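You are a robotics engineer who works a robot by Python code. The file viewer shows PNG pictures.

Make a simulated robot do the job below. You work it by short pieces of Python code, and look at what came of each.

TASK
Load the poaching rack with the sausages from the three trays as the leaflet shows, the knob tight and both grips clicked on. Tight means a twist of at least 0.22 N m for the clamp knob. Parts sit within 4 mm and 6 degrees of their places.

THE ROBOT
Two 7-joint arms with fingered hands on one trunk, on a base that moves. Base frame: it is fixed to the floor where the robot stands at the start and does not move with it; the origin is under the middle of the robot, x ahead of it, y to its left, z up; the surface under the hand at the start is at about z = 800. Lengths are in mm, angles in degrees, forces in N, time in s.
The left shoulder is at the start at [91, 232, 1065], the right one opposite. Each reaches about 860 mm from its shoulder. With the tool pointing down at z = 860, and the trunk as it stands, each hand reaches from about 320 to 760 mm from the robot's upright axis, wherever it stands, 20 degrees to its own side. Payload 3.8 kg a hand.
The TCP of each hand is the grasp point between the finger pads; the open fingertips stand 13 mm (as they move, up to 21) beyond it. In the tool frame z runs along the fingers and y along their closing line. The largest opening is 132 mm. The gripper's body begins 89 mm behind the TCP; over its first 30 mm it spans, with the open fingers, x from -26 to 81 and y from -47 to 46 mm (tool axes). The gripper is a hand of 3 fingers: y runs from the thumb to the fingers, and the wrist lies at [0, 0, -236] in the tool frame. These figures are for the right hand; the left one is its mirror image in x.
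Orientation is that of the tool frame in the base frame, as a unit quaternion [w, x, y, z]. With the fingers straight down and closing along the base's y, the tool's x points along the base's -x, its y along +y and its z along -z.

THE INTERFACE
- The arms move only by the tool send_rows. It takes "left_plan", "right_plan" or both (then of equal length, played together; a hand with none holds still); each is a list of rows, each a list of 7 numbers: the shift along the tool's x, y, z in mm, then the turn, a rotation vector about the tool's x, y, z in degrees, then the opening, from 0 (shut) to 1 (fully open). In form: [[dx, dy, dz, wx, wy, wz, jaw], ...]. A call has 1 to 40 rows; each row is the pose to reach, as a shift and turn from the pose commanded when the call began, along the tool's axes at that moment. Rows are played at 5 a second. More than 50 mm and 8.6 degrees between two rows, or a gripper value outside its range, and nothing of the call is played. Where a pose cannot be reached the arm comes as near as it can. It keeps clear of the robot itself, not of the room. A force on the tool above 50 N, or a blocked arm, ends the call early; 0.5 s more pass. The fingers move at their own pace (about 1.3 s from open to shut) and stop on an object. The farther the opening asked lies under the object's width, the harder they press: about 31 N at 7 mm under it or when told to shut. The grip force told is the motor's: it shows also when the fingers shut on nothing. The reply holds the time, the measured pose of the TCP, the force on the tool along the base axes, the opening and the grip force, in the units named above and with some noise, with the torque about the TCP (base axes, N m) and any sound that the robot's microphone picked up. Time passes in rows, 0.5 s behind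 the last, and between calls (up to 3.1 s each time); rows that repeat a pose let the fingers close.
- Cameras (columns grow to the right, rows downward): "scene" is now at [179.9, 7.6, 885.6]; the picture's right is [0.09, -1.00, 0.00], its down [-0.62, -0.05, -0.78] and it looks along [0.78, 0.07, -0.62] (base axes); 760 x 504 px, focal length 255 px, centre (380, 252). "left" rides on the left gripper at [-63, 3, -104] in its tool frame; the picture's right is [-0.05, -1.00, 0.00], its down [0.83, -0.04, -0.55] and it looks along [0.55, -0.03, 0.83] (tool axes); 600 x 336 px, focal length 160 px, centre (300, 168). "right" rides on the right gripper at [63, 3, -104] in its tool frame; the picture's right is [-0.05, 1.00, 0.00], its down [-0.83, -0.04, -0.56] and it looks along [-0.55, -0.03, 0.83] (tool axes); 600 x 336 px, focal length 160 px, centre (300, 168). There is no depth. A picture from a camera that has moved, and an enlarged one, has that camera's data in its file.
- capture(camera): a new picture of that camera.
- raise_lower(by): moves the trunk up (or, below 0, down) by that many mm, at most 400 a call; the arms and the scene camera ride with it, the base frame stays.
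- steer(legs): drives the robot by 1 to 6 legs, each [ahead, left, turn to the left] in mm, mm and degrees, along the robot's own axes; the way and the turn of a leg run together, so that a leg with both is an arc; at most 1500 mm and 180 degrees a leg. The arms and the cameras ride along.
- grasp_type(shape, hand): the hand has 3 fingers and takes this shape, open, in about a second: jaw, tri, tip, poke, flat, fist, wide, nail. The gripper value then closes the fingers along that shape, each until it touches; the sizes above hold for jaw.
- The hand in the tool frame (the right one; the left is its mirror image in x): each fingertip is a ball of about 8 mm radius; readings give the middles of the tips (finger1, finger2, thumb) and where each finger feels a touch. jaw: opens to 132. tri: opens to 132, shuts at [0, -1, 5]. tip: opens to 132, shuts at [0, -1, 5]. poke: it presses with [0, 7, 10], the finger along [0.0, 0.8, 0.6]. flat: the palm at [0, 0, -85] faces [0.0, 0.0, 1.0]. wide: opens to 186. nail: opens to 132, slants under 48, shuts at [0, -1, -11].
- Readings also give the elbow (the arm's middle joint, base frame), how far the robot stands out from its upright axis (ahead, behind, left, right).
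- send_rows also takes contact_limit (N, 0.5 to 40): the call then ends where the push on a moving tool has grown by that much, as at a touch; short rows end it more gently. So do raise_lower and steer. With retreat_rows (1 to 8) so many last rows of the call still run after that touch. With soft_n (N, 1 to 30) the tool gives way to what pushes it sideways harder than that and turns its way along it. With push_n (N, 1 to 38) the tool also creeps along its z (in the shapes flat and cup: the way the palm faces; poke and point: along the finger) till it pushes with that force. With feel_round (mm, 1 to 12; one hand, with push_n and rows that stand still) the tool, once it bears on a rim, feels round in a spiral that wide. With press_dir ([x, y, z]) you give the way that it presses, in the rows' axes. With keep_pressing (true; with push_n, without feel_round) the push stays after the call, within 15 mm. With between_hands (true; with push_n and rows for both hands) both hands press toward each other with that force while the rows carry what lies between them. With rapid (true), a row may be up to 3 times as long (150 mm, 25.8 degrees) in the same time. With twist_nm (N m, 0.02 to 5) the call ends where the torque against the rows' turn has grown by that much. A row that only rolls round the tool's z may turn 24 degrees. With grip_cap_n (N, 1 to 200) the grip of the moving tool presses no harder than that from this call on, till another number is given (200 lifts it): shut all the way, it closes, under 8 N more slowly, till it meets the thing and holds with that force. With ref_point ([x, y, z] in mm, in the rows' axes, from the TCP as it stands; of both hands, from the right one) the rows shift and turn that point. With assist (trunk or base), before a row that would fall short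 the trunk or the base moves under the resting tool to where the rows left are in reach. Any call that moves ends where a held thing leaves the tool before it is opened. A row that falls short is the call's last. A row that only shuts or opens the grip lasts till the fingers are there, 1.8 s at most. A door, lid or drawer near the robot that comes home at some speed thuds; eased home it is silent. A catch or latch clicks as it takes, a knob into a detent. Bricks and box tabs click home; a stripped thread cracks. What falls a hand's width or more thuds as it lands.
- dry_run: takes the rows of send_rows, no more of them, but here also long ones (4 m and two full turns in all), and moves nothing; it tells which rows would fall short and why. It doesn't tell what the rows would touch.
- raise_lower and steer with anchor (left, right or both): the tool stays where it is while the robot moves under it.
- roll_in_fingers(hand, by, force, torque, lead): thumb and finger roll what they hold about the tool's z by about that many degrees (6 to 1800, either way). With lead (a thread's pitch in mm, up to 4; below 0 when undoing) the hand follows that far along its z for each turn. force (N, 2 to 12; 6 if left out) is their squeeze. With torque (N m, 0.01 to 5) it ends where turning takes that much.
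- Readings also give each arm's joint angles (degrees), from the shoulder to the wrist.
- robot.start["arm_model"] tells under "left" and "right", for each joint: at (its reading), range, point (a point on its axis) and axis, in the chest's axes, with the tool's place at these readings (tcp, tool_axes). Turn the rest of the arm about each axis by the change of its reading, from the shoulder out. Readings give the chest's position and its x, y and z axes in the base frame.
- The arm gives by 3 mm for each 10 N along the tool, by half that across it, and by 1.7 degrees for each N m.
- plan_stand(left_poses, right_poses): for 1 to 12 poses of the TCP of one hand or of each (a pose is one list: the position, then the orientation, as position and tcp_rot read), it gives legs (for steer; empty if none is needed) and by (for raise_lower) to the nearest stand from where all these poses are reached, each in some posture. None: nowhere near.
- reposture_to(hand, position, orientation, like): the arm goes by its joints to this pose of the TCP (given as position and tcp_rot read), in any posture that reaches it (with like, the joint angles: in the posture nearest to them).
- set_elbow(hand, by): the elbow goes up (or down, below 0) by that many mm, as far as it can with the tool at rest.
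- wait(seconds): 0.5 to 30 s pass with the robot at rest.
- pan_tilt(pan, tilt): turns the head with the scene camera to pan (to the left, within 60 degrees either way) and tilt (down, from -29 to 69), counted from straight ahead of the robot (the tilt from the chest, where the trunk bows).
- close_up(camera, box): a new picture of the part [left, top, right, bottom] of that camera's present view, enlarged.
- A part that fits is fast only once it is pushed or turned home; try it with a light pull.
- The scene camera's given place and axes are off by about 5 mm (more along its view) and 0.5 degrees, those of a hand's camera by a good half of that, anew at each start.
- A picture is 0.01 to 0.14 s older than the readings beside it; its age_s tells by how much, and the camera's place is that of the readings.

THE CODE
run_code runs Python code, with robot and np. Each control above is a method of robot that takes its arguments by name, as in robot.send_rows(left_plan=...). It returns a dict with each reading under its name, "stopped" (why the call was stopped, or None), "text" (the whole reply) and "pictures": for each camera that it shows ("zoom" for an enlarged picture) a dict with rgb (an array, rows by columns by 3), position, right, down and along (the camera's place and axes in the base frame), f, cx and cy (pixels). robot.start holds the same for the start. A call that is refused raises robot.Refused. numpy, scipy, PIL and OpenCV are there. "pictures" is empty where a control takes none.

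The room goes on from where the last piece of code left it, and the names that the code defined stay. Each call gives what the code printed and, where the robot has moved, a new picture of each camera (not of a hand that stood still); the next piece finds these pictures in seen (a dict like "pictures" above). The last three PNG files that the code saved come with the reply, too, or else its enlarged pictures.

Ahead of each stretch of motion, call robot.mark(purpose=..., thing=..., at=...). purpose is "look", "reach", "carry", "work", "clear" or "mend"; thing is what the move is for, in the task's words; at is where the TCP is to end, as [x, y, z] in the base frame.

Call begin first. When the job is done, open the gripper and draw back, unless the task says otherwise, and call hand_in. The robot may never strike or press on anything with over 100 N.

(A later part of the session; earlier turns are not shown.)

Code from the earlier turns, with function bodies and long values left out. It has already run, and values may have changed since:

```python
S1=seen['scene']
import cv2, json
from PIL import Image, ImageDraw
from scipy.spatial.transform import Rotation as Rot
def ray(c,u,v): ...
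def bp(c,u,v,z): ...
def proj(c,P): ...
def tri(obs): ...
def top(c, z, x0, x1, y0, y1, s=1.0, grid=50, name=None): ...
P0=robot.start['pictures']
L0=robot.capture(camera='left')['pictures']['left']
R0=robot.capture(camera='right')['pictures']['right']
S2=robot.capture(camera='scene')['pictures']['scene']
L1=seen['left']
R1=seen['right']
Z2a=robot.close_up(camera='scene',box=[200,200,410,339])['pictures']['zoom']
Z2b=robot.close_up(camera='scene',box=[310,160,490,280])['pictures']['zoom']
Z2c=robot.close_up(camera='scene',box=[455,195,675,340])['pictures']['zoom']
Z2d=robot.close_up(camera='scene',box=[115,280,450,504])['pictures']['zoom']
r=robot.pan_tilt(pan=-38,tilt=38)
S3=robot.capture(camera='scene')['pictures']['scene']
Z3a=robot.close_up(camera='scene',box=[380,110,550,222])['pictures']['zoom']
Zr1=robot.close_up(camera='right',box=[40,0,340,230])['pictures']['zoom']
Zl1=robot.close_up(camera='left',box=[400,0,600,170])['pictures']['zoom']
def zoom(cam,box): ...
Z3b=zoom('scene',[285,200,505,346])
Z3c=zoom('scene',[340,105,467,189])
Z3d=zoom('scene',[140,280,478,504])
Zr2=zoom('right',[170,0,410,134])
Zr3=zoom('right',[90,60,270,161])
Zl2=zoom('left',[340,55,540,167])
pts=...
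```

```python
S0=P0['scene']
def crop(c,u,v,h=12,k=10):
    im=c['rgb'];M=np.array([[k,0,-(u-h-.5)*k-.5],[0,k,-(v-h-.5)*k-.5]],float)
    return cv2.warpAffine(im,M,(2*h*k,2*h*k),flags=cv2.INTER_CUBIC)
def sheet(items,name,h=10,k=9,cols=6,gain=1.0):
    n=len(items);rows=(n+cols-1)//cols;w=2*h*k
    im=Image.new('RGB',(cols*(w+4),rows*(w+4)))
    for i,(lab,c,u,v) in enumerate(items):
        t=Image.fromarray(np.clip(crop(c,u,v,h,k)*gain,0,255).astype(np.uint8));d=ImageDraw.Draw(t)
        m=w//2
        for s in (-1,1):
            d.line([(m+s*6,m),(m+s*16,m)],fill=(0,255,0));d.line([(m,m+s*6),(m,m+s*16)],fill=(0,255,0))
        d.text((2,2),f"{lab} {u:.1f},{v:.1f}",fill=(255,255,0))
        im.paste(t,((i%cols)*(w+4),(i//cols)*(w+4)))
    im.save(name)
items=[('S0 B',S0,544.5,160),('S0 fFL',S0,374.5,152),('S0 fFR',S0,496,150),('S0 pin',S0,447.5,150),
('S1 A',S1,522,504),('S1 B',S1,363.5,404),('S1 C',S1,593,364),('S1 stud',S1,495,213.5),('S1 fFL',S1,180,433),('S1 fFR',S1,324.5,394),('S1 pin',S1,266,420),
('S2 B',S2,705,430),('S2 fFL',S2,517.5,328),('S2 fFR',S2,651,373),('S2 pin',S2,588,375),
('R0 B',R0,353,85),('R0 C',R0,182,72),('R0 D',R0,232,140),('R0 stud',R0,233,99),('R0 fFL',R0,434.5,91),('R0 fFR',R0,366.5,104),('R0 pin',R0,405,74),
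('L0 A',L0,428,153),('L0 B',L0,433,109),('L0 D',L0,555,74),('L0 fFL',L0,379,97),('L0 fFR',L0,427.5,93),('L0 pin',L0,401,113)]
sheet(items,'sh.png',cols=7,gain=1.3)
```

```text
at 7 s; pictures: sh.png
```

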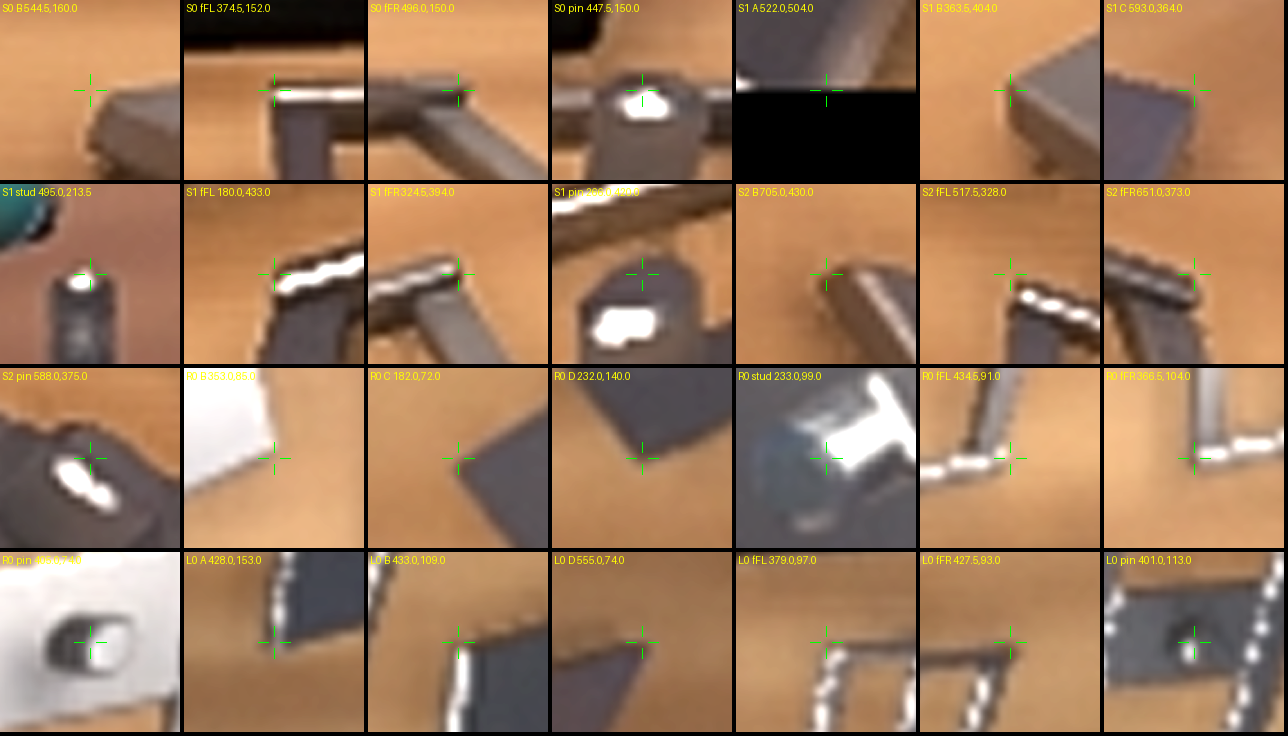

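```python
Zl3=zoom('left',[215,65,325,135])
Zr4=zoom('right',[440,0,600,100])
Zr5=zoom('right',[420,80,560,200])
```

```text
at 7 s; pictures: 037_zoom.png, 038_zoom.png, 039_zoom.png
```

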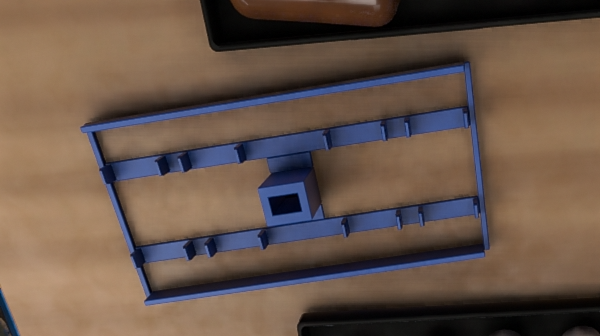

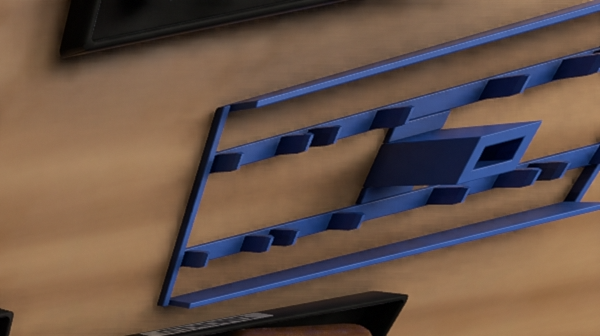

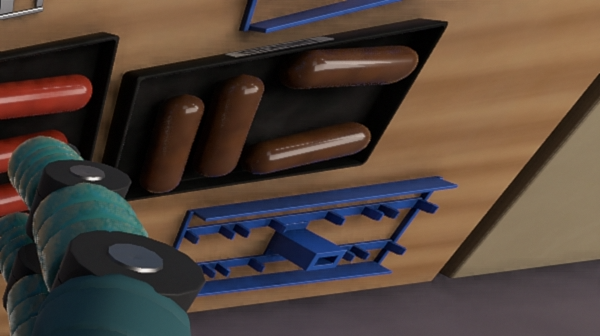

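```python
from scipy.optimize import least_squares
for c in [S0,S1,S2,S3,Z2a,Z2b,Z2c,Z2d,Z3a,Z3b,Z3c,Z3d]: c['id']='scene'
for c in [R0,R1,Zr1,Zr2,Zr3,Zr4,Zr5]: c['id']='right'
for c in [L0,L1,Zl1,Zl2,Zl3]: c['id']='left'
pts['B']+=[(S0,546,160.8),(S1,363.3,403.7),(S2,706.5,429.3),(R0,353,84.3),(L0,433,109.5)]
pts['A']+=[(L0,428,153)]
pts['C']+=[(S1,593.3,364.3),(R0,182,72)]
pts['D']+=[(R0,232,140.3),(L0,556,74.3)]
pts['stud']+=[(S1,494.3,213.3),(R0,229.5,100.5)]
pts['fFL']+=[(S0,374.5,151.5),(S1,180,433),(S2,518.3,329),(R0,434.5,91),(L0,379.5,97.5)]
pts['fFR']+=[(S0,496.5,150.8),(S1,324.3,393),(S2,651.3,373.8),(R0,366.5,104),(L0,428.3,93.5)]
pts['pin1']+=[(S0,448,149.8),(S1,266,420.8),(S2,588.5,374.3),(R0,407,74.3)]
pts['hA_nl']=[(Z2a,313,152),(Zl3,266,226),(Zr4,541,121)]
pts['hA_fl']=[(Z2a,351,125),(Zl3,258,188),(Zr4,517,163)]
pts['hA_fr']=[(Z2a,410,141),(Zl3,303,182),(Zr4,457,182)]
pts['hA_nr']=[(Z2a,373,170),(Zl3,311,218),(Zr4,481,136)]
pts['tA_nr']=[(Z2a,580,423),(Zl3,489,248),(Zr4,218,107)]
pts['tA_fr']=[(Z2a,705,225),(Zl3,469,62),(Zr4,158,305)]
pts['hB']=[(Z2b,320,59),(Zr5,327,260)]
pts['hC']=[(Z3a,398,237),(Zr3,246,236)]
pts['tC_nr']=[(Z3a,679,357),(Zr3,107,63)]
pts['tC_nl']=[(Z3a,565,441),(Zr3,258,33)]
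CAL={k:np.zeros(6) for k in ['scene','left','right']}
def fix(c,cal=None):
    if c.get('fixed'): return c
    p=(cal or CAL)[c['id']]
    R=np.stack([c['right'],c['down'],c['along']],1).astype(float)
    R2=R@Rot.from_rotvec(np.radians(p[3:])).as_matrix()
    d=dict(c);d.update(position=np.array(c['position'])+R@p[:3],right=R2[:,0],down=R2[:,1],along=R2[:,2],fixed=True)
    return d
def BA(pts,known={},verbose=True):
    keys=[k for k in pts if k not in known]
    X0=np.concatenate([np.zeros(18)]+[tri(pts[k])[0] for k in keys])
    def res(X,det=False):
        cal={'scene':X[:6],'left':X[6:12],'right':X[12:18]}
        P={k:X[18+3*i:21+3*i] for i,k in enumerate(keys)};P.update(known)
        out=[X[:6]/np.array([3,3,5,.35,.35,.35]),X[6:12]/np.array([2,2,3,.2,.2,.2]),X[12:18]/np.array([2,2,3,.2,.2,.2])]
        D={}
        for k,o in pts.items():
            D[k]=[]
            for c,u,v in o:
                f0=254.7 if c['id']=='scene' else 159.6
                zf=c['f']/f0
                e=(proj(fix(c,cal),P[k])-[u,v])
                sg=max(0.6,0.4*zf)
                out.append(e/sg);D[k].append((e/zf).round(1).tolist())
        if det: return cal,P,D
        return np.concatenate(out)
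    s=least_squares(res,X0,loss='soft_l1')
    cal,P,D=res(s.x,True)
    if verbose:
        print(cal,s.cost)
        for k in P: print(k,np.round(P[k],1),D[k])
    return cal,P
CAL,PP=BA(pts)
```

```text
{'scene': array([-0.15, -0.29,  8.3 , -0.08, -0.14,  0.15]), 'left': array([ 1.48,  2.22, -0.45,  0.03,  0.41,  0.17]), 'right': array([ 0.24, -0.89, -0.55, -0.3 , -0.04,  0.1 ])} 30.60028998183627
A [ 288.3 -160.8  807.6] [[-0.2, -0.1], [-0.5, -0.2], [-0.1, -0.1], [-0.5, 0.3]]
B [ 412.7 -111.4  807.3] [[0.2, 0.3], [0.1, -0.1], [-0.0, -0.5], [-0.3, 0.2], [0.2, -0.2], [0.3, -1.2], [-0.1, -0.9], [-0.0, 0.1]]
C [ 381.2 -399.2  809. ] [[0.1, 0.2], [0.0, -0.5], [-0.5, -0.0], [-0.7, 0.5]]
D [ 505.1 -350.1  810.1] [[0.2, 0.3], [0.5, 0.2], [-0.2, -0.1], [-0.8, -0.1]]
stud [ 396.7 -255.2  990.3] [[0.1, 0.0], [0.6, 0.2], [0.2, 0.1], [-0.3, 0.2], [-0.5, -0.4]]
fFL [432.7  35.2 805.7] [[-0.0, 0.3], [-0.3, 0.4], [0.0, 0.3], [-0.0, -0.0], [0.0, -0.1], [0.0, -0.3], [-0.2, -0.0], [-0.0, 0.3]]
fFR [448.4 -81.  805.1] [[0.7, -0.2], [0.1, 0.1], [0.2, -0.1], [-0.2, -0.9], [0.1, -0.0], [-1.2, 0.5], [0.0, -0.2], [-0.4, 0.1]]
pin1 [402.9 -28.  817.3] [[-0.1, -0.4], [0.4, -0.0], [0.3, -0.4], [0.2, 0.2], [-0.7, 0.8], [0.6, 0.2], [0.1, -0.0]]
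hA_nl [363.5 343.7 847.3] [[0.1, 0.1], [-0.1, -0.2], [0.1, -0.1]]
hA_fl [384.1 346.1 848.9] [[-0.3, -0.0], [0.2, 0.7], [-0.1, 0.6]]
hA_fr [390.8 318.3 848. ] [[-0.2, -0.3], [0.1, 0.1], [-0.3, -0.0]]
hA_nr [368.8 314.9 847.2] [[-0.0, -0.2], [-0.1, 0.2], [-0.2, -0.1]]
tA_nr [344.9 196.  802.8] [[0.1, 0.2], [-0.1, -0.2], [0.4, 0.1]]
tA_fr [459.3 218.4 804.8] [[0.2, 0.3], [-0.0, -0.3], [0.8, 0.0]]
hB [689.8 391.6 849.1] [[-0.0, -0.0], [-0.0, -0.0]]
hC [ 506.8 -558.8  849. ] [[0.7, -0.0], [0.4, 0.2]]
tC_nr [ 388.4 -627.1  808.8] [[-0.1, 0.0], [-0.1, -0.1]]
tC_nl [ 376.5 -509.8  808.1] [[0.2, -0.0], [0.1, 0.1]]
at 7 s; pictures: none, as the robot has not moved
```

```python
def U(yaw): return np.array([np.cos(np.radians(yaw)),np.sin(np.radians(yaw)),0.])
def loc(P,c,yaw):
    d=np.array(P)-np.array([c[0],c[1],0]);return np.array([d@U(yaw),d@U(yaw+90),P[2]]).round(1)
cA=(376.8,330.8);yA=11.1
z2=fix(Z2a);zl=fix(Zl3);zr=fix(Zr4)
# peg tops near row and far row
near=[((112,171),(134,258)),((176,190),(187,250)),((205,198),(208,247)),((274,218),(262,240)),((391,254),(346,228)),((475,280),(400,220)),((511,291),(422,216)),((603,319),(479,207))]
far=[((209,111),(104,175)),((270,126),(159,166)),((296,133),(181,163)),((472,179),(328,140)),((548,199),(384,131)),((581,207),(408,127)),((664,230),(468,118))]
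for a,b in near+far:
    P,e=tri([(z2,*a),(zl,*b)]);print(loc(P,cA,yA),e)
print('walls')
for a,b in [((45,205),(145,303)),((570,377),(485,256)),((247,83),(81,128)),((697,194),(467,64))]:
    P,e=tri([(z2,*a),(zl,*b)]);print(loc(P,cA,yA),e)
print('hole',[loc(bp(z2,u,v,848),cA,yA) for u,v in [(332,148),(352,134),(389,146),(370,160)]])
print('hub',[loc(PP[k],cA,yA) for k in ['hA_nl','hA_fl','hA_fr','hA_nr']])
# post
RC=np.array([396.8,-255.3]);RY=21.35
z3=fix(Z3c)
def onplane(c,u,v,P,n):
    d=ray(c,u,v);p=np.array(c['position']);return p+d*((np.array(P)-p)@n)/(d@n)
z3b=fix(Z3b)
print('post foot',[loc(bp(z3b,u,v,808),RC,RY) for u,v in [(368,194),(388,203),(409,187)]])
for u,v in [(329,229),(379,236),(349,170),(388,175)]:
    print(loc(onplane(z3,u,v,np.r_[RC,900]+9*U(RY+90),U(RY+90)),RC,RY))
n=z3['along'].copy();n[2]=0
print([onplane(z3,u,v,np.r_[RC,900],n).round(1) for u,v in [(361,100),(406,100),(384,60),(382,165),(376,228)]])
```

```text
[-26.3 119.1 819.8] [1.33, 1.33]
[-26.2  81.1 820.2] [1.44, 1.44]
[-25.9  65.7 820.3] [0.93, 0.93]
[-26.2  27.6 821.5] [1.02, 1.02]
[-26.4 -30.5 821.8] [1.15, 1.15]
[-26.2 -67.8 821.5] [0.77, 0.77]
[-25.8 -82.9 821.1] [0.7, 0.7]
[ -25.5 -120.9  821.3] [1.24, 1.24]
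[ 28.6 118.2 821.1] [1.02, 1.02]
[ 29.   80.7 821.5] [0.89, 0.89]
[ 29.   65.8 821.4] [0.49, 0.49]
[ 29.  -30.9 822.1] [0.84, 0.84]
[ 29.3 -67.4 821.9] [0.46, 0.46]
[ 29.5 -82.8 822.1] [0.48, 0.48]
[  29.1 -120.5  822.1] [0.93, 0.93]
walls
[-57.3 121.6 821.3] [0.73, 0.73]
[ -57.  -122.8  823.5] [0.44, 0.44]
[ 57.3 121.8 821.3] [0.97, 0.97]
[  58.5 -123.2  821.3] [1.2, 1.2]
hole [array([ -6. ,   9.7, 848. ]), array([  5.8,   9.3, 848. ]), array([  4.4, -10.3, 848. ]), array([ -7. ,  -9.8, 848. ])]
hub [array([-10.6,  15.2, 847.3]), array([ 10.1,  13.6, 848.9]), array([ 11.3, -15. , 848. ]), array([-10.9, -14. , 847.2])]
post foot [array([  6.2,   6.4, 808. ]), array([ -3.7,   7.4, 808. ]), array([ -6.4,  -6.5, 808. ])]
[  5.    9.  964.5]
[ -4.9   9.  964.7]
[  1.5   9.  974.6]
[ -6.    9.  974.7]
[array([ 399.1, -252.3,  984.2]), array([ 394.4, -258.4,  984.2]), array([ 396.9, -255.1,  990.3]), array([ 396.6, -255.6,  973.8]), array([ 396.9, -255.2,  963.3])]
at 7 s; pictures: none, as the robot has not moved
```

```python
def planeview(c,O,ex,ey,x0,x1,y0,y1,s,grid=20,name=None,gain=1):
    W=int((x1-x0)*s);H=int((y1-y0)*s)
    XX,YY=np.meshgrid(x0+(np.arange(W)+.5)/s,y1-(np.arange(H)+.5)/s)
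    P=np.array(O,float)+XX[...,None]*np.array(ex,float)+YY[...,None]*np.array(ey,float)
    uv=proj(c,P);w=(P-np.array(c['position']))@np.array(c['along']);uv[w<=0]=-10
    im=cv2.remap(np.ascontiguousarray(c['rgb']),(uv[...,0]-.5).astype(np.float32),(uv[...,1]-.5).astype(np.float32),cv2.INTER_CUBIC)
    im=np.clip(255*(im/255.)**(1/gain),0,255).astype(np.uint8)
    im=Image.fromarray(im);d=ImageDraw.Draw(im,'RGBA')
    if grid:
        for x in np.arange(np.ceil(x0/grid)*grid,x1,grid):
            d.line([((x-x0)*s,0),((x-x0)*s,H)],fill=(255,255,0,60));d.text(((x-x0)*s+2,2),str(int(x)),fill=(255,255,0,255))
        for y in np.arange(np.ceil(y0/grid)*grid,y1,grid):
            d.line([(0,(y1-y)*s),(W,(y1-y)*s)],fill=(255,255,0,60));d.text((2,(y1-y)*s),str(int(y)),fill=(255,255,0,255))
    if name: im.save(name)
    return im
planeview(fix(S1),[439.1,-205.9,1013.3],[0,-1,0],[0,0,1],-120,120,-30,260,3,name='hand.png',gain=1.4)
planeview(fix(Z2d),[0,0,820],[0,-1,0],[1,0,0],-360,-60,130,330,4,name='w.png',gain=1.3)
Zl4=zoom('left',[230,0,420,106]);Zl4['id']='left'
planeview(fix(Zl4),[0,0,820],[0,-1,0],[1,0,0],-420,40,440,640,3,name='b.png',gain=1.3)
```

```text
at 7 s; pictures: hand.png, w.png, b.png
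```

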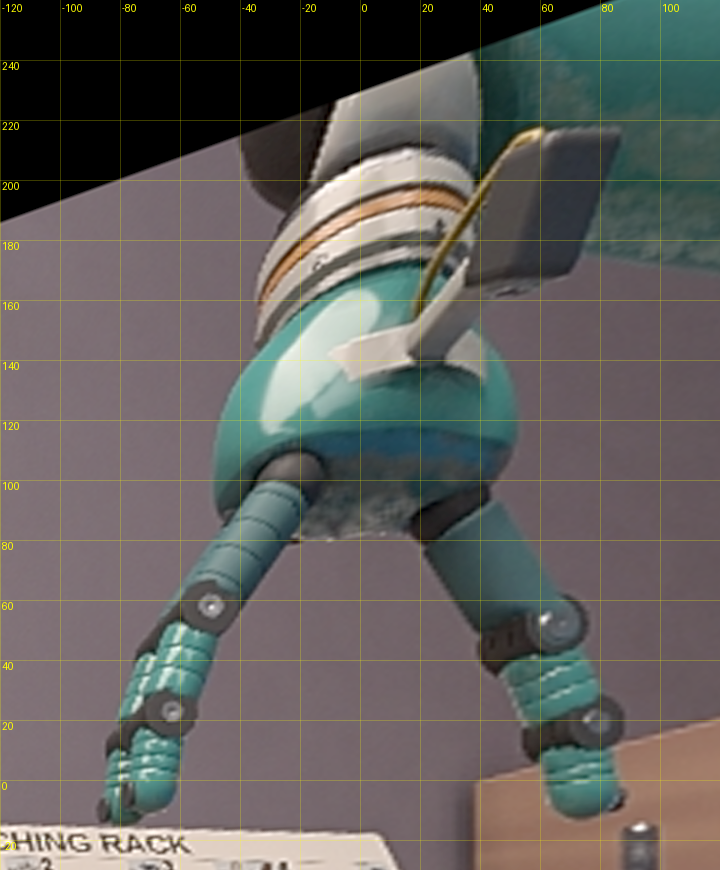

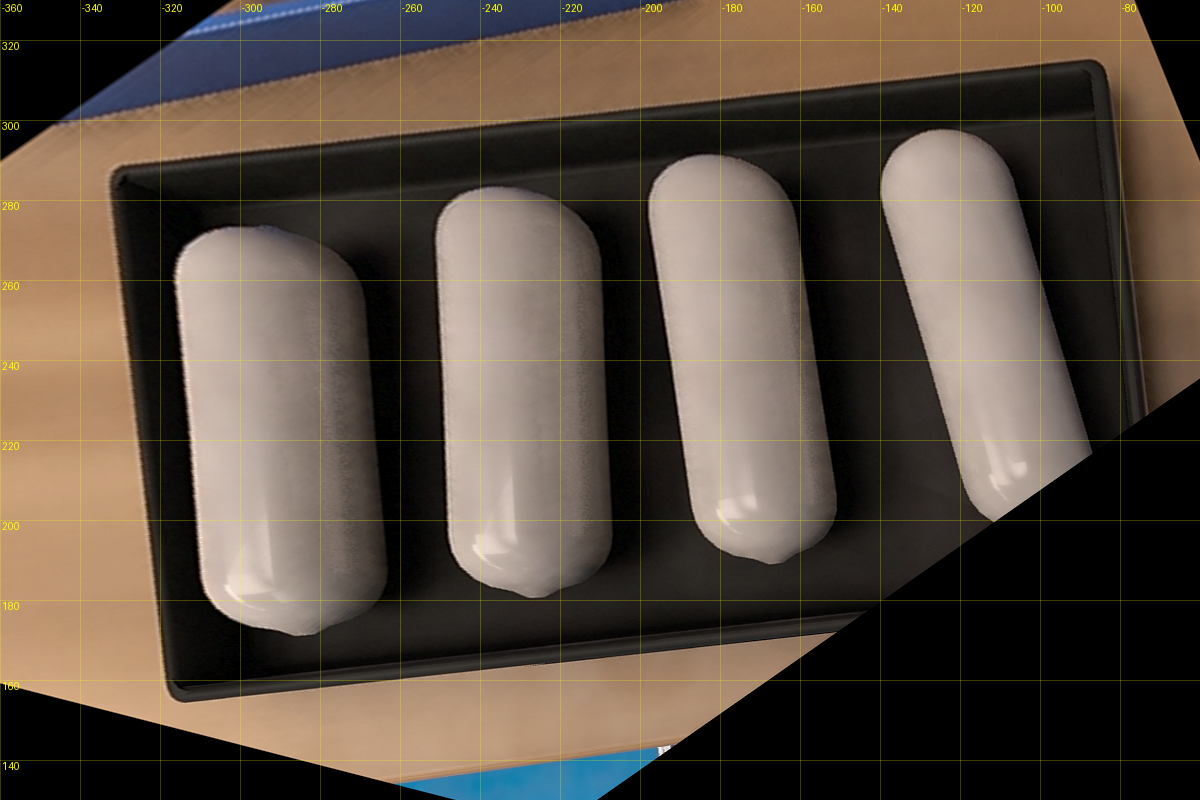

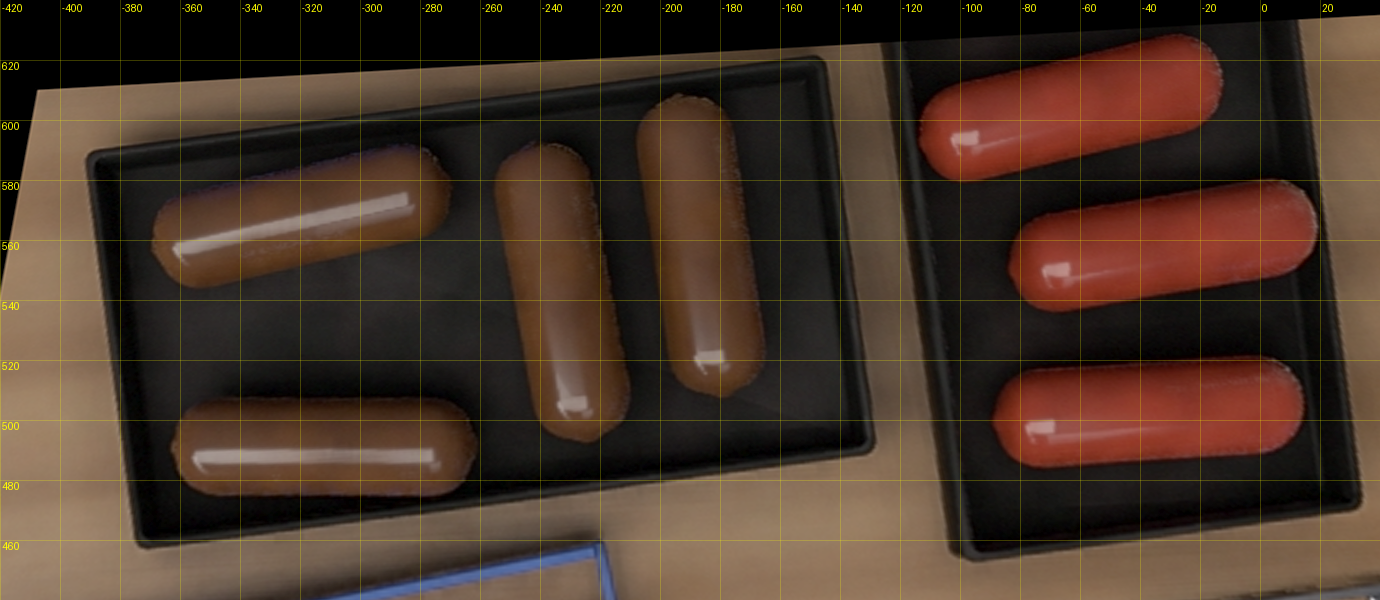

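```python
from scipy.spatial.transform import Slerp
from scipy.interpolate import PchipInterpolator, CubicSpline
AM=robot.start['arm_model']
ST=dict(r)   # last readings
def upd(r):
    for k,v in r.items():
        if k not in('pictures',): ST[k]=v
    return r
def q2R(q): return Rot.from_quat([q[1],q[2],q[3],q[0]]).as_matrix()
def R2q(R):
    q=Rot.from_matrix(R).as_quat();return [float(q[3]),float(q[0]),float(q[1]),float(q[2])]
def pose(h): return np.array(ST[h+'_position'],float),q2R(ST[h+'_tcp_rot'])
def ori(xyaw,lean=0,leanyaw=0,lean2=0,leanyaw2=0):
    """tool down with tool x at yaw xyaw; the wrist leans by lean toward leanyaw (then lean2 toward leanyaw2)"""
    x=U(xyaw);z=np.array([0,0,-1.]);R=np.stack([x,np.cross(z,x),z],1)
    R=Rot.from_rotvec(np.radians(lean)*U(leanyaw+90)).as_matrix()@R
    R=Rot.from_rotvec(np.radians(lean2)*U(leanyaw2+90)).as_matrix()@R
    return R
def fk(h,q,chest=None):
    m=AM[h];T=np.eye(4);pts_=[]
    for i in range(7):
        p=np.array(m['point'][i]);pts_.append(T[:3,:3]@p+T[:3,3])
        R=Rot.from_rotvec(np.radians(q[i]-m['at'][i])*np.array(m['axis'][i])).as_matrix()
        A=np.eye(4);A[:3,:3]=R;A[:3,3]=p-R@p;T=T@A
    cp,cR=chest if chest is not None else (np.array(ST['chest position']),np.array(ST['chest axes']).T)
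    P=cp+cR@(T[:3,:3]@np.array(m['tcp'])+T[:3,3]);R=cR@T[:3,:3]@np.array(m['tool_axes']).T
    return P,R,[cp+cR@p for p in pts_]
for h in ['left','right']:
    P,R,J=fk(h,ST[h+'_joint angles']);print(P,pose(h)[0],J[3],ST[h+'_elbow']);print(R-pose(h)[1]);print(np.array(J))
print(robot.dry_run.__doc__)
```

```text
[ 433.83  238.18 1248.07] [ 433.7  239.1 1247.9] [ 245.58  425.97 1346.75] [245.3, 425.9, 1349.1]
[[ 0.  0. -0.]
 [ 0.  0. -0.]
 [ 0. -0.  0.]]
[[   7.56  173.3  1175.74]
 [  29.79  233.47 1201.09]
 [  89.82  297.81 1241.25]
 [ 245.58  425.97 1346.75]
 [ 317.45  380.19 1398.58]
 [ 433.38  238.16 1484.46]
 [ 433.44  238.21 1429.45]]
[ 438.91 -205.33 1138.54] [ 438.8 -204.  1136.9] [ 287.69 -427.63 1243.21] [285.6, -427.9, 1241.7]
[[ 0.  0.  0.]
 [ 0. -0.  0.]
 [-0.  0.  0.]]
[[   7.56 -174.5  1175.74]
 [  30.82 -237.3  1192.5 ]
 [ 103.05 -300.62 1203.79]
 [ 287.69 -427.63 1243.21]
 [ 352.48 -367.31 1289.12]
 [ 438.33 -205.4  1374.87]
 [ 438.53 -205.37 1319.85]]
None
at 7 s; pictures: none, as the robot has not moved
```

```python
CMD={}   # last commanded pose per hand
JAW={'left':1.0,'right':1.0}
def cur(h):
    P,R=pose(h)
    if h in CMD:
        P2,R2=CMD[h]
        if np.linalg.norm(P2-P)<2.5 and np.degrees(Rot.from_matrix(R2.T@R).magnitude())<1.2: return P2,R2
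    return P,R
def path(start,wps,vmax=40,wmax=7.5,n=None,blend=40,ease=True):
    """start=(P,R,jaw); wps=[(P,R,jaw),..]; corners rounded; returns list of (P,R,jaw)"""
    W=[start]+[(np.array(p,float),R,j) for p,R,j in wps]
    seg=[max(np.linalg.norm(W[i+1][0]-W[i][0])/vmax,np.degrees(Rot.from_matrix(W[i][1].T@W[i+1][1]).magnitude())/wmax,abs(W[i+1][2]-W[i][2])/0.15,1e-3) for i in range(len(W)-1)]
    t=np.r_[0,np.cumsum(seg)];T=t[-1]
    sl=Slerp(t,Rot.from_matrix([w[1] for w in W]));Ps=np.array([w[0] for w in W]);Js=[w[2] for w in W]
    def lin(s):
        s=min(max(s,0),T);return np.array([np.interp(s,t,Ps[:,k]) for k in range(3)]),sl(s),float(np.interp(s,t,Js))
    def at(s):
        for i in range(1,len(W)-1):
            b=min(blend/vmax,seg[i-1]*.5,seg[i]*.5)
            if abs(s-t[i])<b:
                u=(s-t[i]+b)/(2*b);a=lin(t[i]-b);m=lin(t[i]);c=lin(t[i]+b)
                w=[(1-u)**2,2*u*(1-u),u*u]
                return w[0]*a[0]+w[1]*m[0]+w[2]*c[0],Rot.concatenate([a[1],m[1],c[1]]).mean(weights=np.array(w)+1e-9).as_matrix(),w[0]*a[2]+w[1]*m[2]+w[2]*c[2]
        p,R,j=lin(s);return p,R.as_matrix(),j
    N=n or (int(np.ceil(T))+(2 if ease else 0))
    v=np.ones(N)
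    if ease and N>=4: v[0]=v[-1]=0.3;v[1]=v[-2]=0.7
    elif ease and N==3: v[0]=v[-1]=0.6
    s=np.cumsum(v)/v.sum()*T
    return [at(x) for x in s]
def torows(h,poses):
    P0_,R0_=cur(h)
    return [[*map(float,R0_.T@(p-P0_)),*map(float,np.degrees(Rot.from_matrix(R0_.T@R).as_rotvec())),float(np.clip(j,0,1))] for p,R,j in poses]
def plan(h,wps,**k):
    return path((*cur(h),JAW[h]),wps,**k)
def brief(r,hs):
    s=f"t={r['clock']} stopped={r['stopped']}"
    for h in hs:
        s+=f"\n {h}: pos {r[h+'_position']} F {r[h+'_contact_force']} M {r[h+'_moment']} w {r[h+'_width']} gf {r[h+'_gripper_force']} q {r[h+'_joint angles']}"
    known=('clock','left_','right_','trunk','robot x','stands','chest','head pan')
    ex=[l for l in r['text'].split('\n') if not l.startswith(known)]
    ex+=[l for l in r['text'].split('\n') if l.startswith(('left_','right_')) and ('touch' in l or 'mean' in l)]
    print(s+('\n '+' | '.join(ex) if ex else ''))
def send(plans,quiet=False,**k):
    n=max(len(p) for p in plans.values())
    plans={h:p+[p[-1]]*(n-len(p)) for h,p in plans.items()}
    for i in range(0,n,40):
        kw={h+'_plan':torows(h,p[i:i+40]) for h,p in plans.items()}
        r=upd(robot.send_rows(**kw,**k))
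        for h,p in plans.items():
            last=p[i:i+40][-1]
            if r['stopped'] or 'push_n' in k or 'soft_n' in k: CMD.pop(h,None)
            else: CMD[h]=(last[0],last[1])
            JAW[h]=last[2]
        if r['stopped']: break
    if not quiet:
        brief(r,plans.keys())
        for h,p in plans.items():
            P,R=pose(h);print('  err',h,(P-p[-1][0]).round(1),np.degrees(Rot.from_matrix(R@p[-1][1].T).as_rotvec()).round(1))
    return r
def go(h,wps,vmax=40,wmax=7.5,n=None,blend=40,ease=True,**k):
    return send({h:plan(h,wps,vmax=vmax,wmax=wmax,n=n,blend=blend,ease=ease)},**k)
def dry(h,wps,step=3):
    p=plan(h,wps,vmax=40*step,wmax=7.5*step,ease=False)
    r=robot.dry_run(**{h+'_plan':torows(h,p)});print(r['text'])
def mark(purpose,thing,at): robot.mark(purpose=purpose,thing=thing,at=[round(float(a),1) for a in at])
ST.update({k:v for k,v in robot.capture(camera='scene').items() if k!='pictures'})
TL=33
Rp=ori(185.8,TL,185.8);Rq=ori(RY-90,TL,RY-90)
hc=np.array([506.8,-558.8,832])
dry('right',[(hc+[0,0,80]-9*Rp[:,2],Rp,.4),(hc-9*Rp[:,2],Rp,.4),(hc+[0,0,200]-9*Rp[:,2],Rp,.4),(np.r_[RC,1040]-9*Rq[:,2],Rq,.4),(np.r_[RC,840]-9*Rq[:,2],Rq,.4)])
```

```text
every row is in reach
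right fingertips at the last pose, as now bent (base frame): [[333.0, -294.0, 838.0], [326.0, -276.0, 851.0], [468.0, -231.0, 845.0]]
at 7 s; pictures: scene
```

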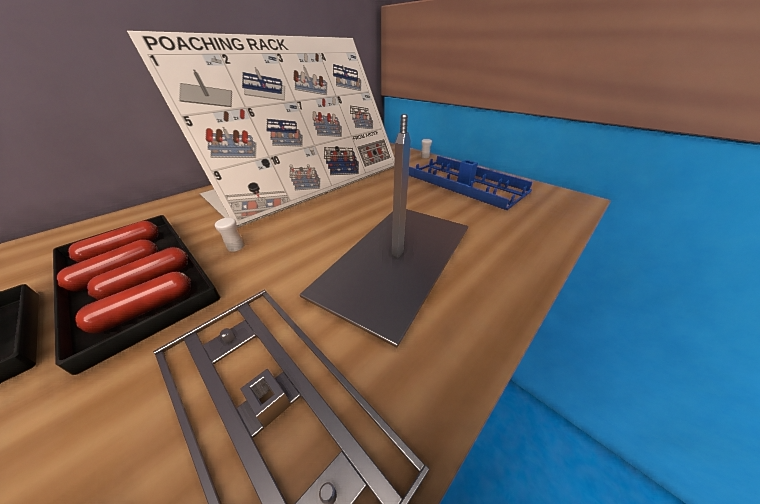

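```python
mark('reach','first blue tier',hc-9*Rp[:,2])
r=go('right',[(hc+[-10,30,190]-9*Rp[:,2],Rp,.36),(hc+[0,0,65]-9*Rp[:,2],Rp,.34)],blend=70)
print(r['right_fingertips'])
```

```text
t=10.2 stopped=None
 right: pos [502.4, -559.8, 904.0] F [-0.1, 0.4, 0.0] M [0.0, 0.02, -0.03] w 44.3 gf 0.1 q [51.1, 98.1, -66.3, 88.1, 106.0, -31.8, -96.5]
 right joints allow a turn about the tool's z of: [270.0, -70.0]
  err right [ 0.5 -0.5 -0.5] [-0.1 -0.2 -0.1]
[[12.1, 30.4, 5.5], [-11.8, 30.2, 4.5], [-0.1, -30.9, 4.0]]
at 10 s; pictures: scene, right
```

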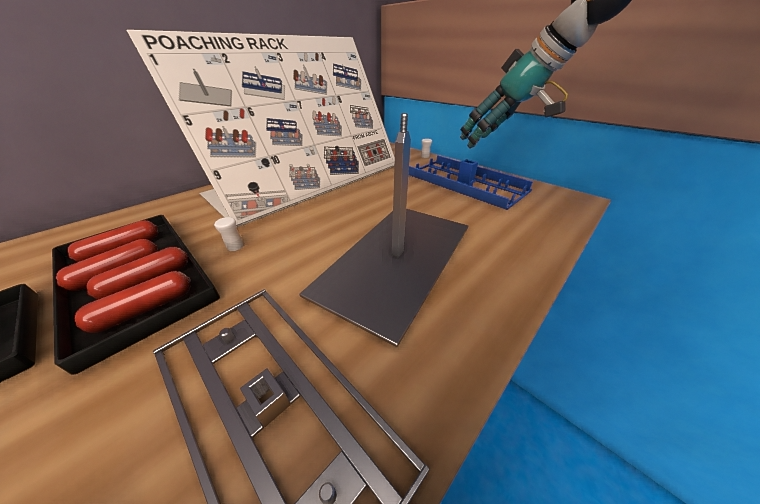

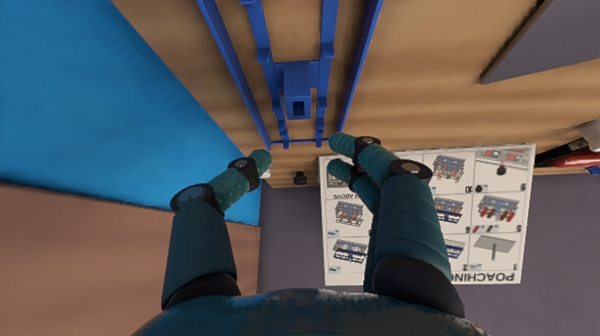

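```python
def zoom(cam,box):
    z=robot.close_up(camera=cam,box=[float(b) for b in box])['pictures']['zoom'];z['id']=cam;return z
R2=seen['right'];R2['id']='right'
Zk=zoom('right',[250,130,350,186+10])
Zh=zoom('right',[240,50,360,150])
Zs=zoom('scene',[430,10,610,190])
```

```text
at 10 s; pictures: 046_zoom.png, 047_zoom.png, 048_zoom.png
```

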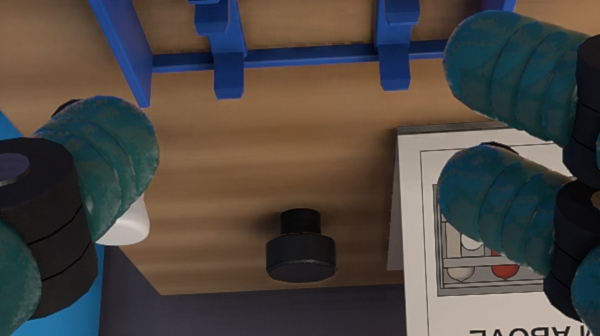

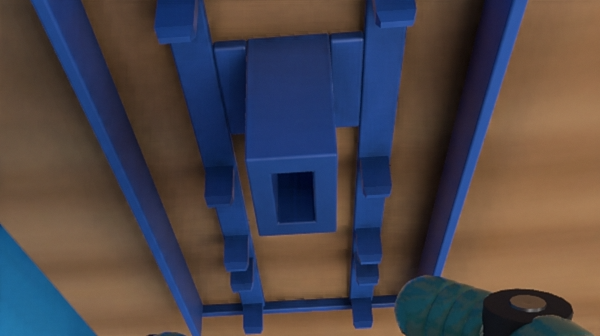

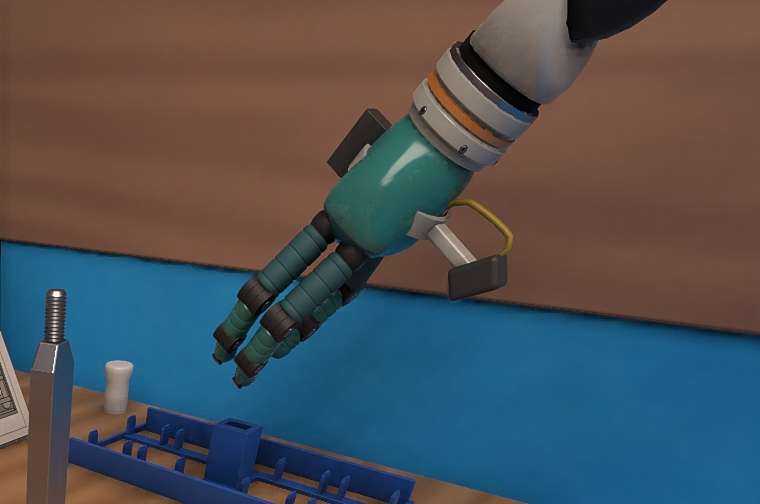

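```python
P,R=pose('right')
c=fix(R2)
def tl(X): return (R.T@(X-P)).round(1)
for nm,u,v,x in [('f dip',367,139,22),('f pip',411,167,23),('t dip',240,164,13),('t pip',193,192,14)]:
    print(nm,tl(onplane(c,u,v,P+x*R[:,0],R[:,0])))
zs=fix(Zs)
for u,v in [(327,163),(369,108),(391,124),(345,177),(449,300),(507,283),(322,205),(413,100)]:
    print(u,v,tl(onplane(zs,u,v,P,R[:,1])))
zk=fix(Zk);zh=fix(Zh)
print('knob base',bp(zk,300,208,801),bp(zk,280,214,801),bp(zk,320,214,801))
k0=bp(zk,300,214,801)
for u,v in [(266,240),(335,240),(266,268),(336,268),(301,270),(300,214)]: print(onplane(zk,u,v,k0,U(0)).round(1))
H=[bp(zh,u,v,848) for u,v in [(246,158),(336,154),(336,232),(259,236)]];print(np.array(H),np.mean(H,0))
H=[bp(zh,u,v,848) for u,v in [(272,174),(314,172),(316,221),(278,223)]];print(np.array(H),np.mean(H,0))
print(tri([(zh,295.5,198),(zs,237,424)]))
print('tips',proj(zk,P+R@np.array([12.1,30.4,5.5])),proj(zk,P+R@np.array([-11.8,30.2,4.5])),proj(zk,P+R@np.array([-0.1,-30.9,4])))
print('tips scene',proj(zs,P+R@np.array([12.1,30.4,5.5])),proj(zs,P+R@np.array([-11.8,30.2,4.5])),proj(zs,P+R@np.array([-0.1,-30.9,4])))
planeview(c,[506.8,-558.8,823],-U(95.8),U(5.8),-80,80,-130,140,3,name='t.png',gain=1.3)
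```

```text
f dip [ 22.   42.9 -14.4]
f pip [ 23.   50.1 -47.2]
t dip [ 13.  -35.4 -21.6]
t pip [ 14.  -50.2 -47. ]
327 163 [ -48.4    0.  -103.3]
369 108 [ -48.2    0.  -135.2]
391 124 [ -31.4   -0.  -137.3]
345 177 [ -33.4   -0.  -105.1]
449 300 [  67.     0.  -101.7]
507 283 [  82.7    0.  -126.5]
322 205 [-33.8   0.  -86.9]
413 100 [ -30.    0. -151.]
knob base [ 779.49 -540.56  801.  ] [ 787.72 -550.59  801.  ] [ 788.15 -529.55  801.  ]
[ 787.9 -558.1  815.3]
[ 787.9 -522.3  815.6]
[ 787.9 -558.3  830.4]
[ 787.9 -522.5  830.8]
[ 787.9 -540.5  831.7]
[ 787.9 -540.1  801. ]
[[ 493.87 -571.34  848.  ]
 [ 491.99 -548.66  848.  ]
 [ 521.23 -545.23  848.  ]
 [ 523.49 -568.51  848.  ]] [ 507.65 -558.44  848.  ]
[[ 498.95 -564.74  848.  ]
 [ 497.99 -553.76  848.  ]
 [ 516.54 -551.7   848.  ]
 [ 517.62 -562.84  848.  ]] [ 507.78 -558.26  848.  ]
(array([ 507.97, -557.97,  849.3 ]), [1.34, 1.34])
tips [495.76  57.46] [484.04 195.82] [ 96.02 153.97]
tips scene [244.99 378.39] [225.09 352.52] [278.9  348.65]
at 10 s; pictures: t.png
```

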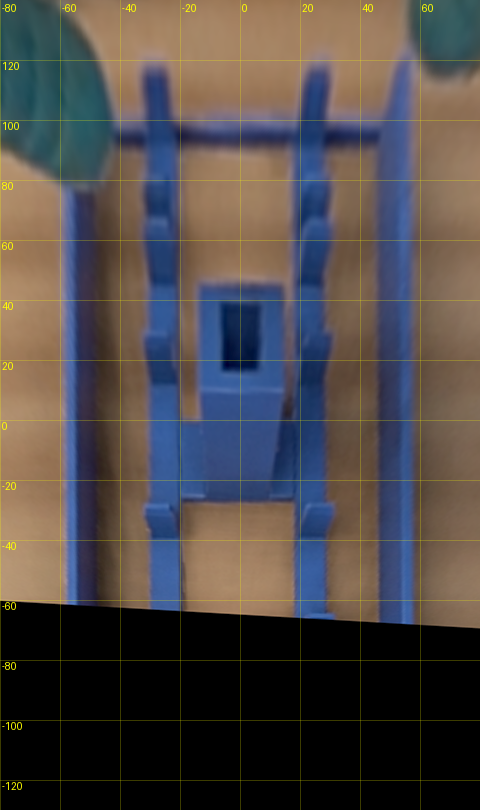

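```python
TL=37
Rp=ori(185.8,TL,185.8);Rq=ori(RY-90,TL,RY-90)
hc=np.array([507.7,-558.3,832]);PZ=4.7
def tcp(p,R): return np.array(p,float)-PZ*R[:,2]
mark('reach','first blue tier',tcp(hc,Rp))
r=go('right',[(tcp(hc+[0,0,30],Rp),Rp,.32),(tcp(hc,Rp),Rp,.30)],vmax=22,quiet=True)
brief(r,['right'])
r=send({'right':[(tcp(hc,Rp),Rp,0.0)]*2},grip_cap_n=22)
print(r['right_fingertips'])
```

```text
t=11.8 stopped=None
 right: pos [506.3, -559.5, 836.4] F [-0.7, 0.1, 0.5] M [0.0, -0.03, -0.01] w 39.3 gf 0.1 q [44.1, 91.7, -67.0, 84.1, 105.8, -20.2, -99.7]
 right joints allow a turn about the tool's z of: [310.0, -70.0]
t=13.2 stopped=None
 right: pos [506.5, -559.4, 836.4] F [-0.1, 0.0, 0.0] M [0.0, 0.02, 0.0] w 19.2 gf 22.6 q [44.1, 91.7, -67.0, 84.1, 105.7, -20.2, -99.7]
 right joints allow a turn about the tool's z of: [310.0, -70.0] | left_mean force: [-0.03, 0.04, 0.19] | right_mean force: [-0.06, -0.02, 0.0] | right_touch: [[11.9, 10.9, 4.6], [-11.0, 12.4, 4.5], [-0.2, -11.9, 4.8]]
  err right [ 1.6 -0.8  0.6] [-0.   0.2 -0. ]
[[12.1, 17.6, 5.5], [-11.4, 17.7, 5.1], [0.0, -17.1, 5.1]]
at 13 s; pictures: scene, right
```

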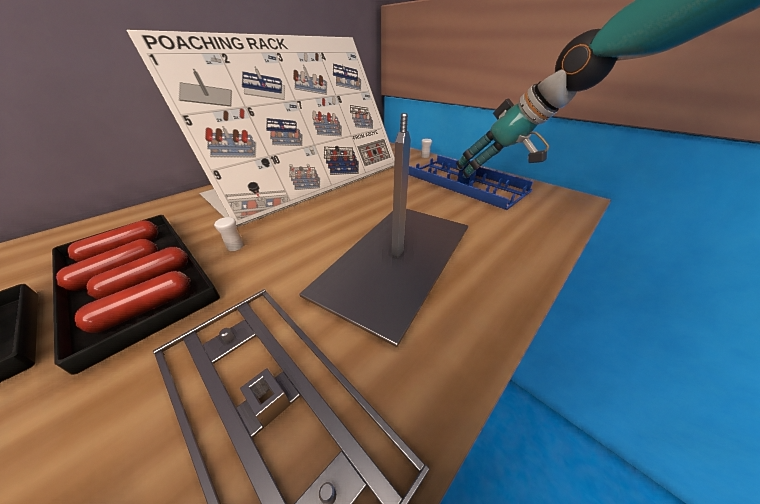

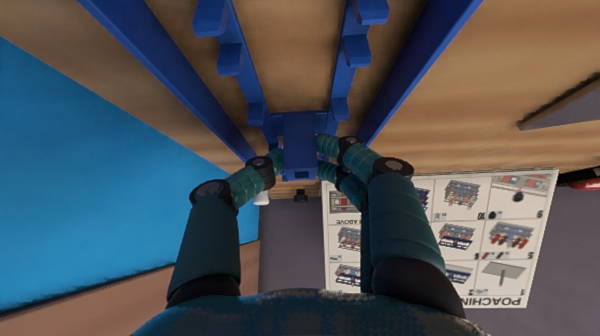

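```python
Zg=zoom('right',[250,100,350,200])
def Rz(a): return Rot.from_euler('z',a,degrees=True).as_matrix()
HOLD={}
def hold(h,p,yaw):
    P,R=pose(h);HOLD[h]=(R.T@(np.array(p,float)-P),R.T@Rz(yaw))
def objpose(h,p,yaw,Rx=np.eye(3)):
    o,Ro=HOLD[h];R=Rx@Rz(yaw)@Ro.T;return np.array(p,float)-R@o,R
def objnow(h):
    P,R=pose(h);o,Ro=HOLD[h];return P+R@o,R@Ro
hold('right',[507.7,-558.3,801],5.8)
YT=RY+90
mark('carry','first blue tier',objpose('right',[*RC,808],YT)[0])
w=[(*objpose('right',[507.7,-558.3,880],5.8),0),(*objpose('right',[480,-490,1020],50),0),(*objpose('right',[*RC,1022],YT),0),(*objpose('right',[*RC,1000],YT),0)]
r=go('right',w,blend=50)
print(objnow('right'),r['right_fingertips'])
```

```text
t=17.5 stopped=None
 right: pos [397.8, -257.3, 1036.0] F [0.1, -0.3, 0.1] M [-0.01, -0.01, 0.03] w 18.8 gf 22.1 q [66.3, 82.0, -48.9, 98.4, 129.3, -87.1, -168.7]
 right joints allow a turn about the tool's z of: [360.0, -10.0] | right_touch: [[10.9, 12.3, 4.9], [-11.9, 11.1, 4.2], [0.0, -11.8, 4.1]]
  err right [-0.4 -1.1  0.6] [-0.1  0.1  0.1]
(array([ 396.33, -256.52, 1000.6 ]), array([[-0.37, -0.93,  0.  ],
       [ 0.93, -0.37,  0.  ],
       [-0.  ,  0.  ,  1.  ]])) [[12.1, 17.6, 5.5], [-11.4, 17.7, 5.1], [0.0, -17.1, 5.1]]
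at 17 s; pictures: scene, right, 052_zoom.png
```

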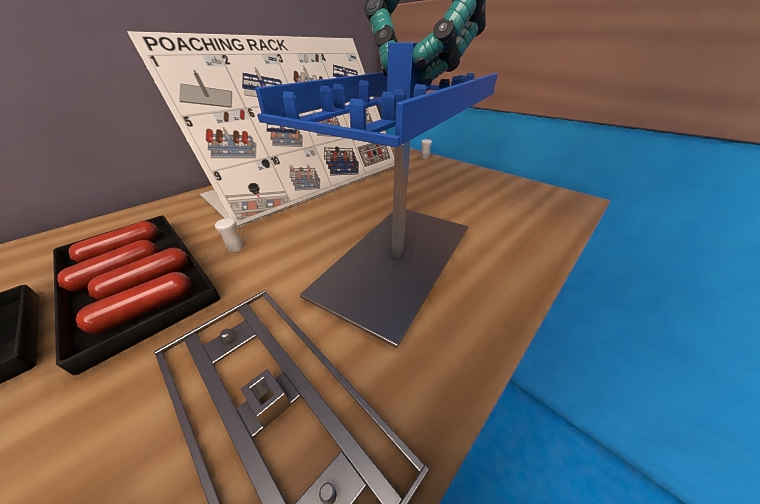

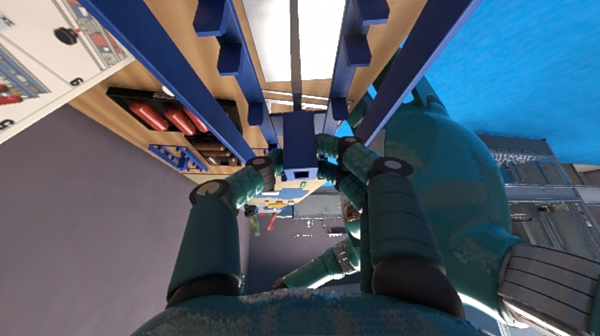

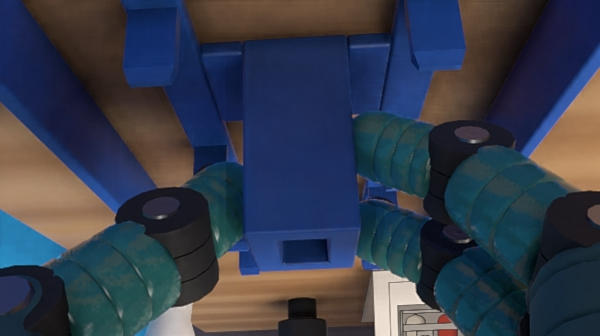

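```python
def draw(c,lines,name=None,col=(0,255,0),im=None,gain=1.0):
    c2=fix(c)
    if im is None: im=Image.fromarray(np.clip(255*(c['rgb']/255.)**(1/gain),0,255).astype(np.uint8))
    d=ImageDraw.Draw(im)
    for L in lines:
        L=np.array(L,float)
        if np.any((L-c2['position'])@c2['along']<5): continue
        uv=proj(c2,L)-.5
        if len(uv)==1: d.ellipse([uv[0,0]-2,uv[0,1]-2,uv[0,0]+2,uv[0,1]+2],outline=col)
        else: d.line([tuple(p) for p in uv],fill=col)
    if name: im.save(name)
    return im
def box(p,R,hx,hy,z0,z1):
    c=[(-1,-1),(1,-1),(1,1),(-1,1),(-1,-1)]
    L=[[p+R@np.array([a*hx,b*hy,z]) for a,b in c] for z in (z0,z1)]
    L+=[[p+R@np.array([a*hx,b*hy,z]) for z in (z0,z1)] for a,b in c[:4]]
    return L
def postlines(): 
    p=np.r_[RC,0];return box(p,Rz(RY+90),9,5.5,808,964)+box(p,Rz(RY+90),4,4,974,990.3)
Za=zoom('right',[240,40,360,190]);Zb=zoom('scene',[330,30,480,180])
p,Ro=objnow('right')
for z,n in((Za,'a.png'),(Zb,'b.png')):
    im=draw(z,box(p,Ro,14.7,11.4,0,47),gain=1.4);draw(z,postlines(),n,col=(255,0,0),im=im)
dry('right',[(*objpose('right',[*RC,808],YT),0)],step=1)
```

```text
right hand would fall short: row 5 (row 5: joint 7 at its end (1 is at the shoulder); short by 10.0 mm and 1.0 degrees; another posture of the arm reaches the last pose; with assist the robot looks for a place from which the rows are in reach)
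right fingertips at the last pose, as now bent (base frame): [[385.0, -270.0, 833.0], [378.0, -252.0, 848.0], [414.0, -249.0, 841.0]]
at 17 s; pictures: scene, a.png, b.png
```

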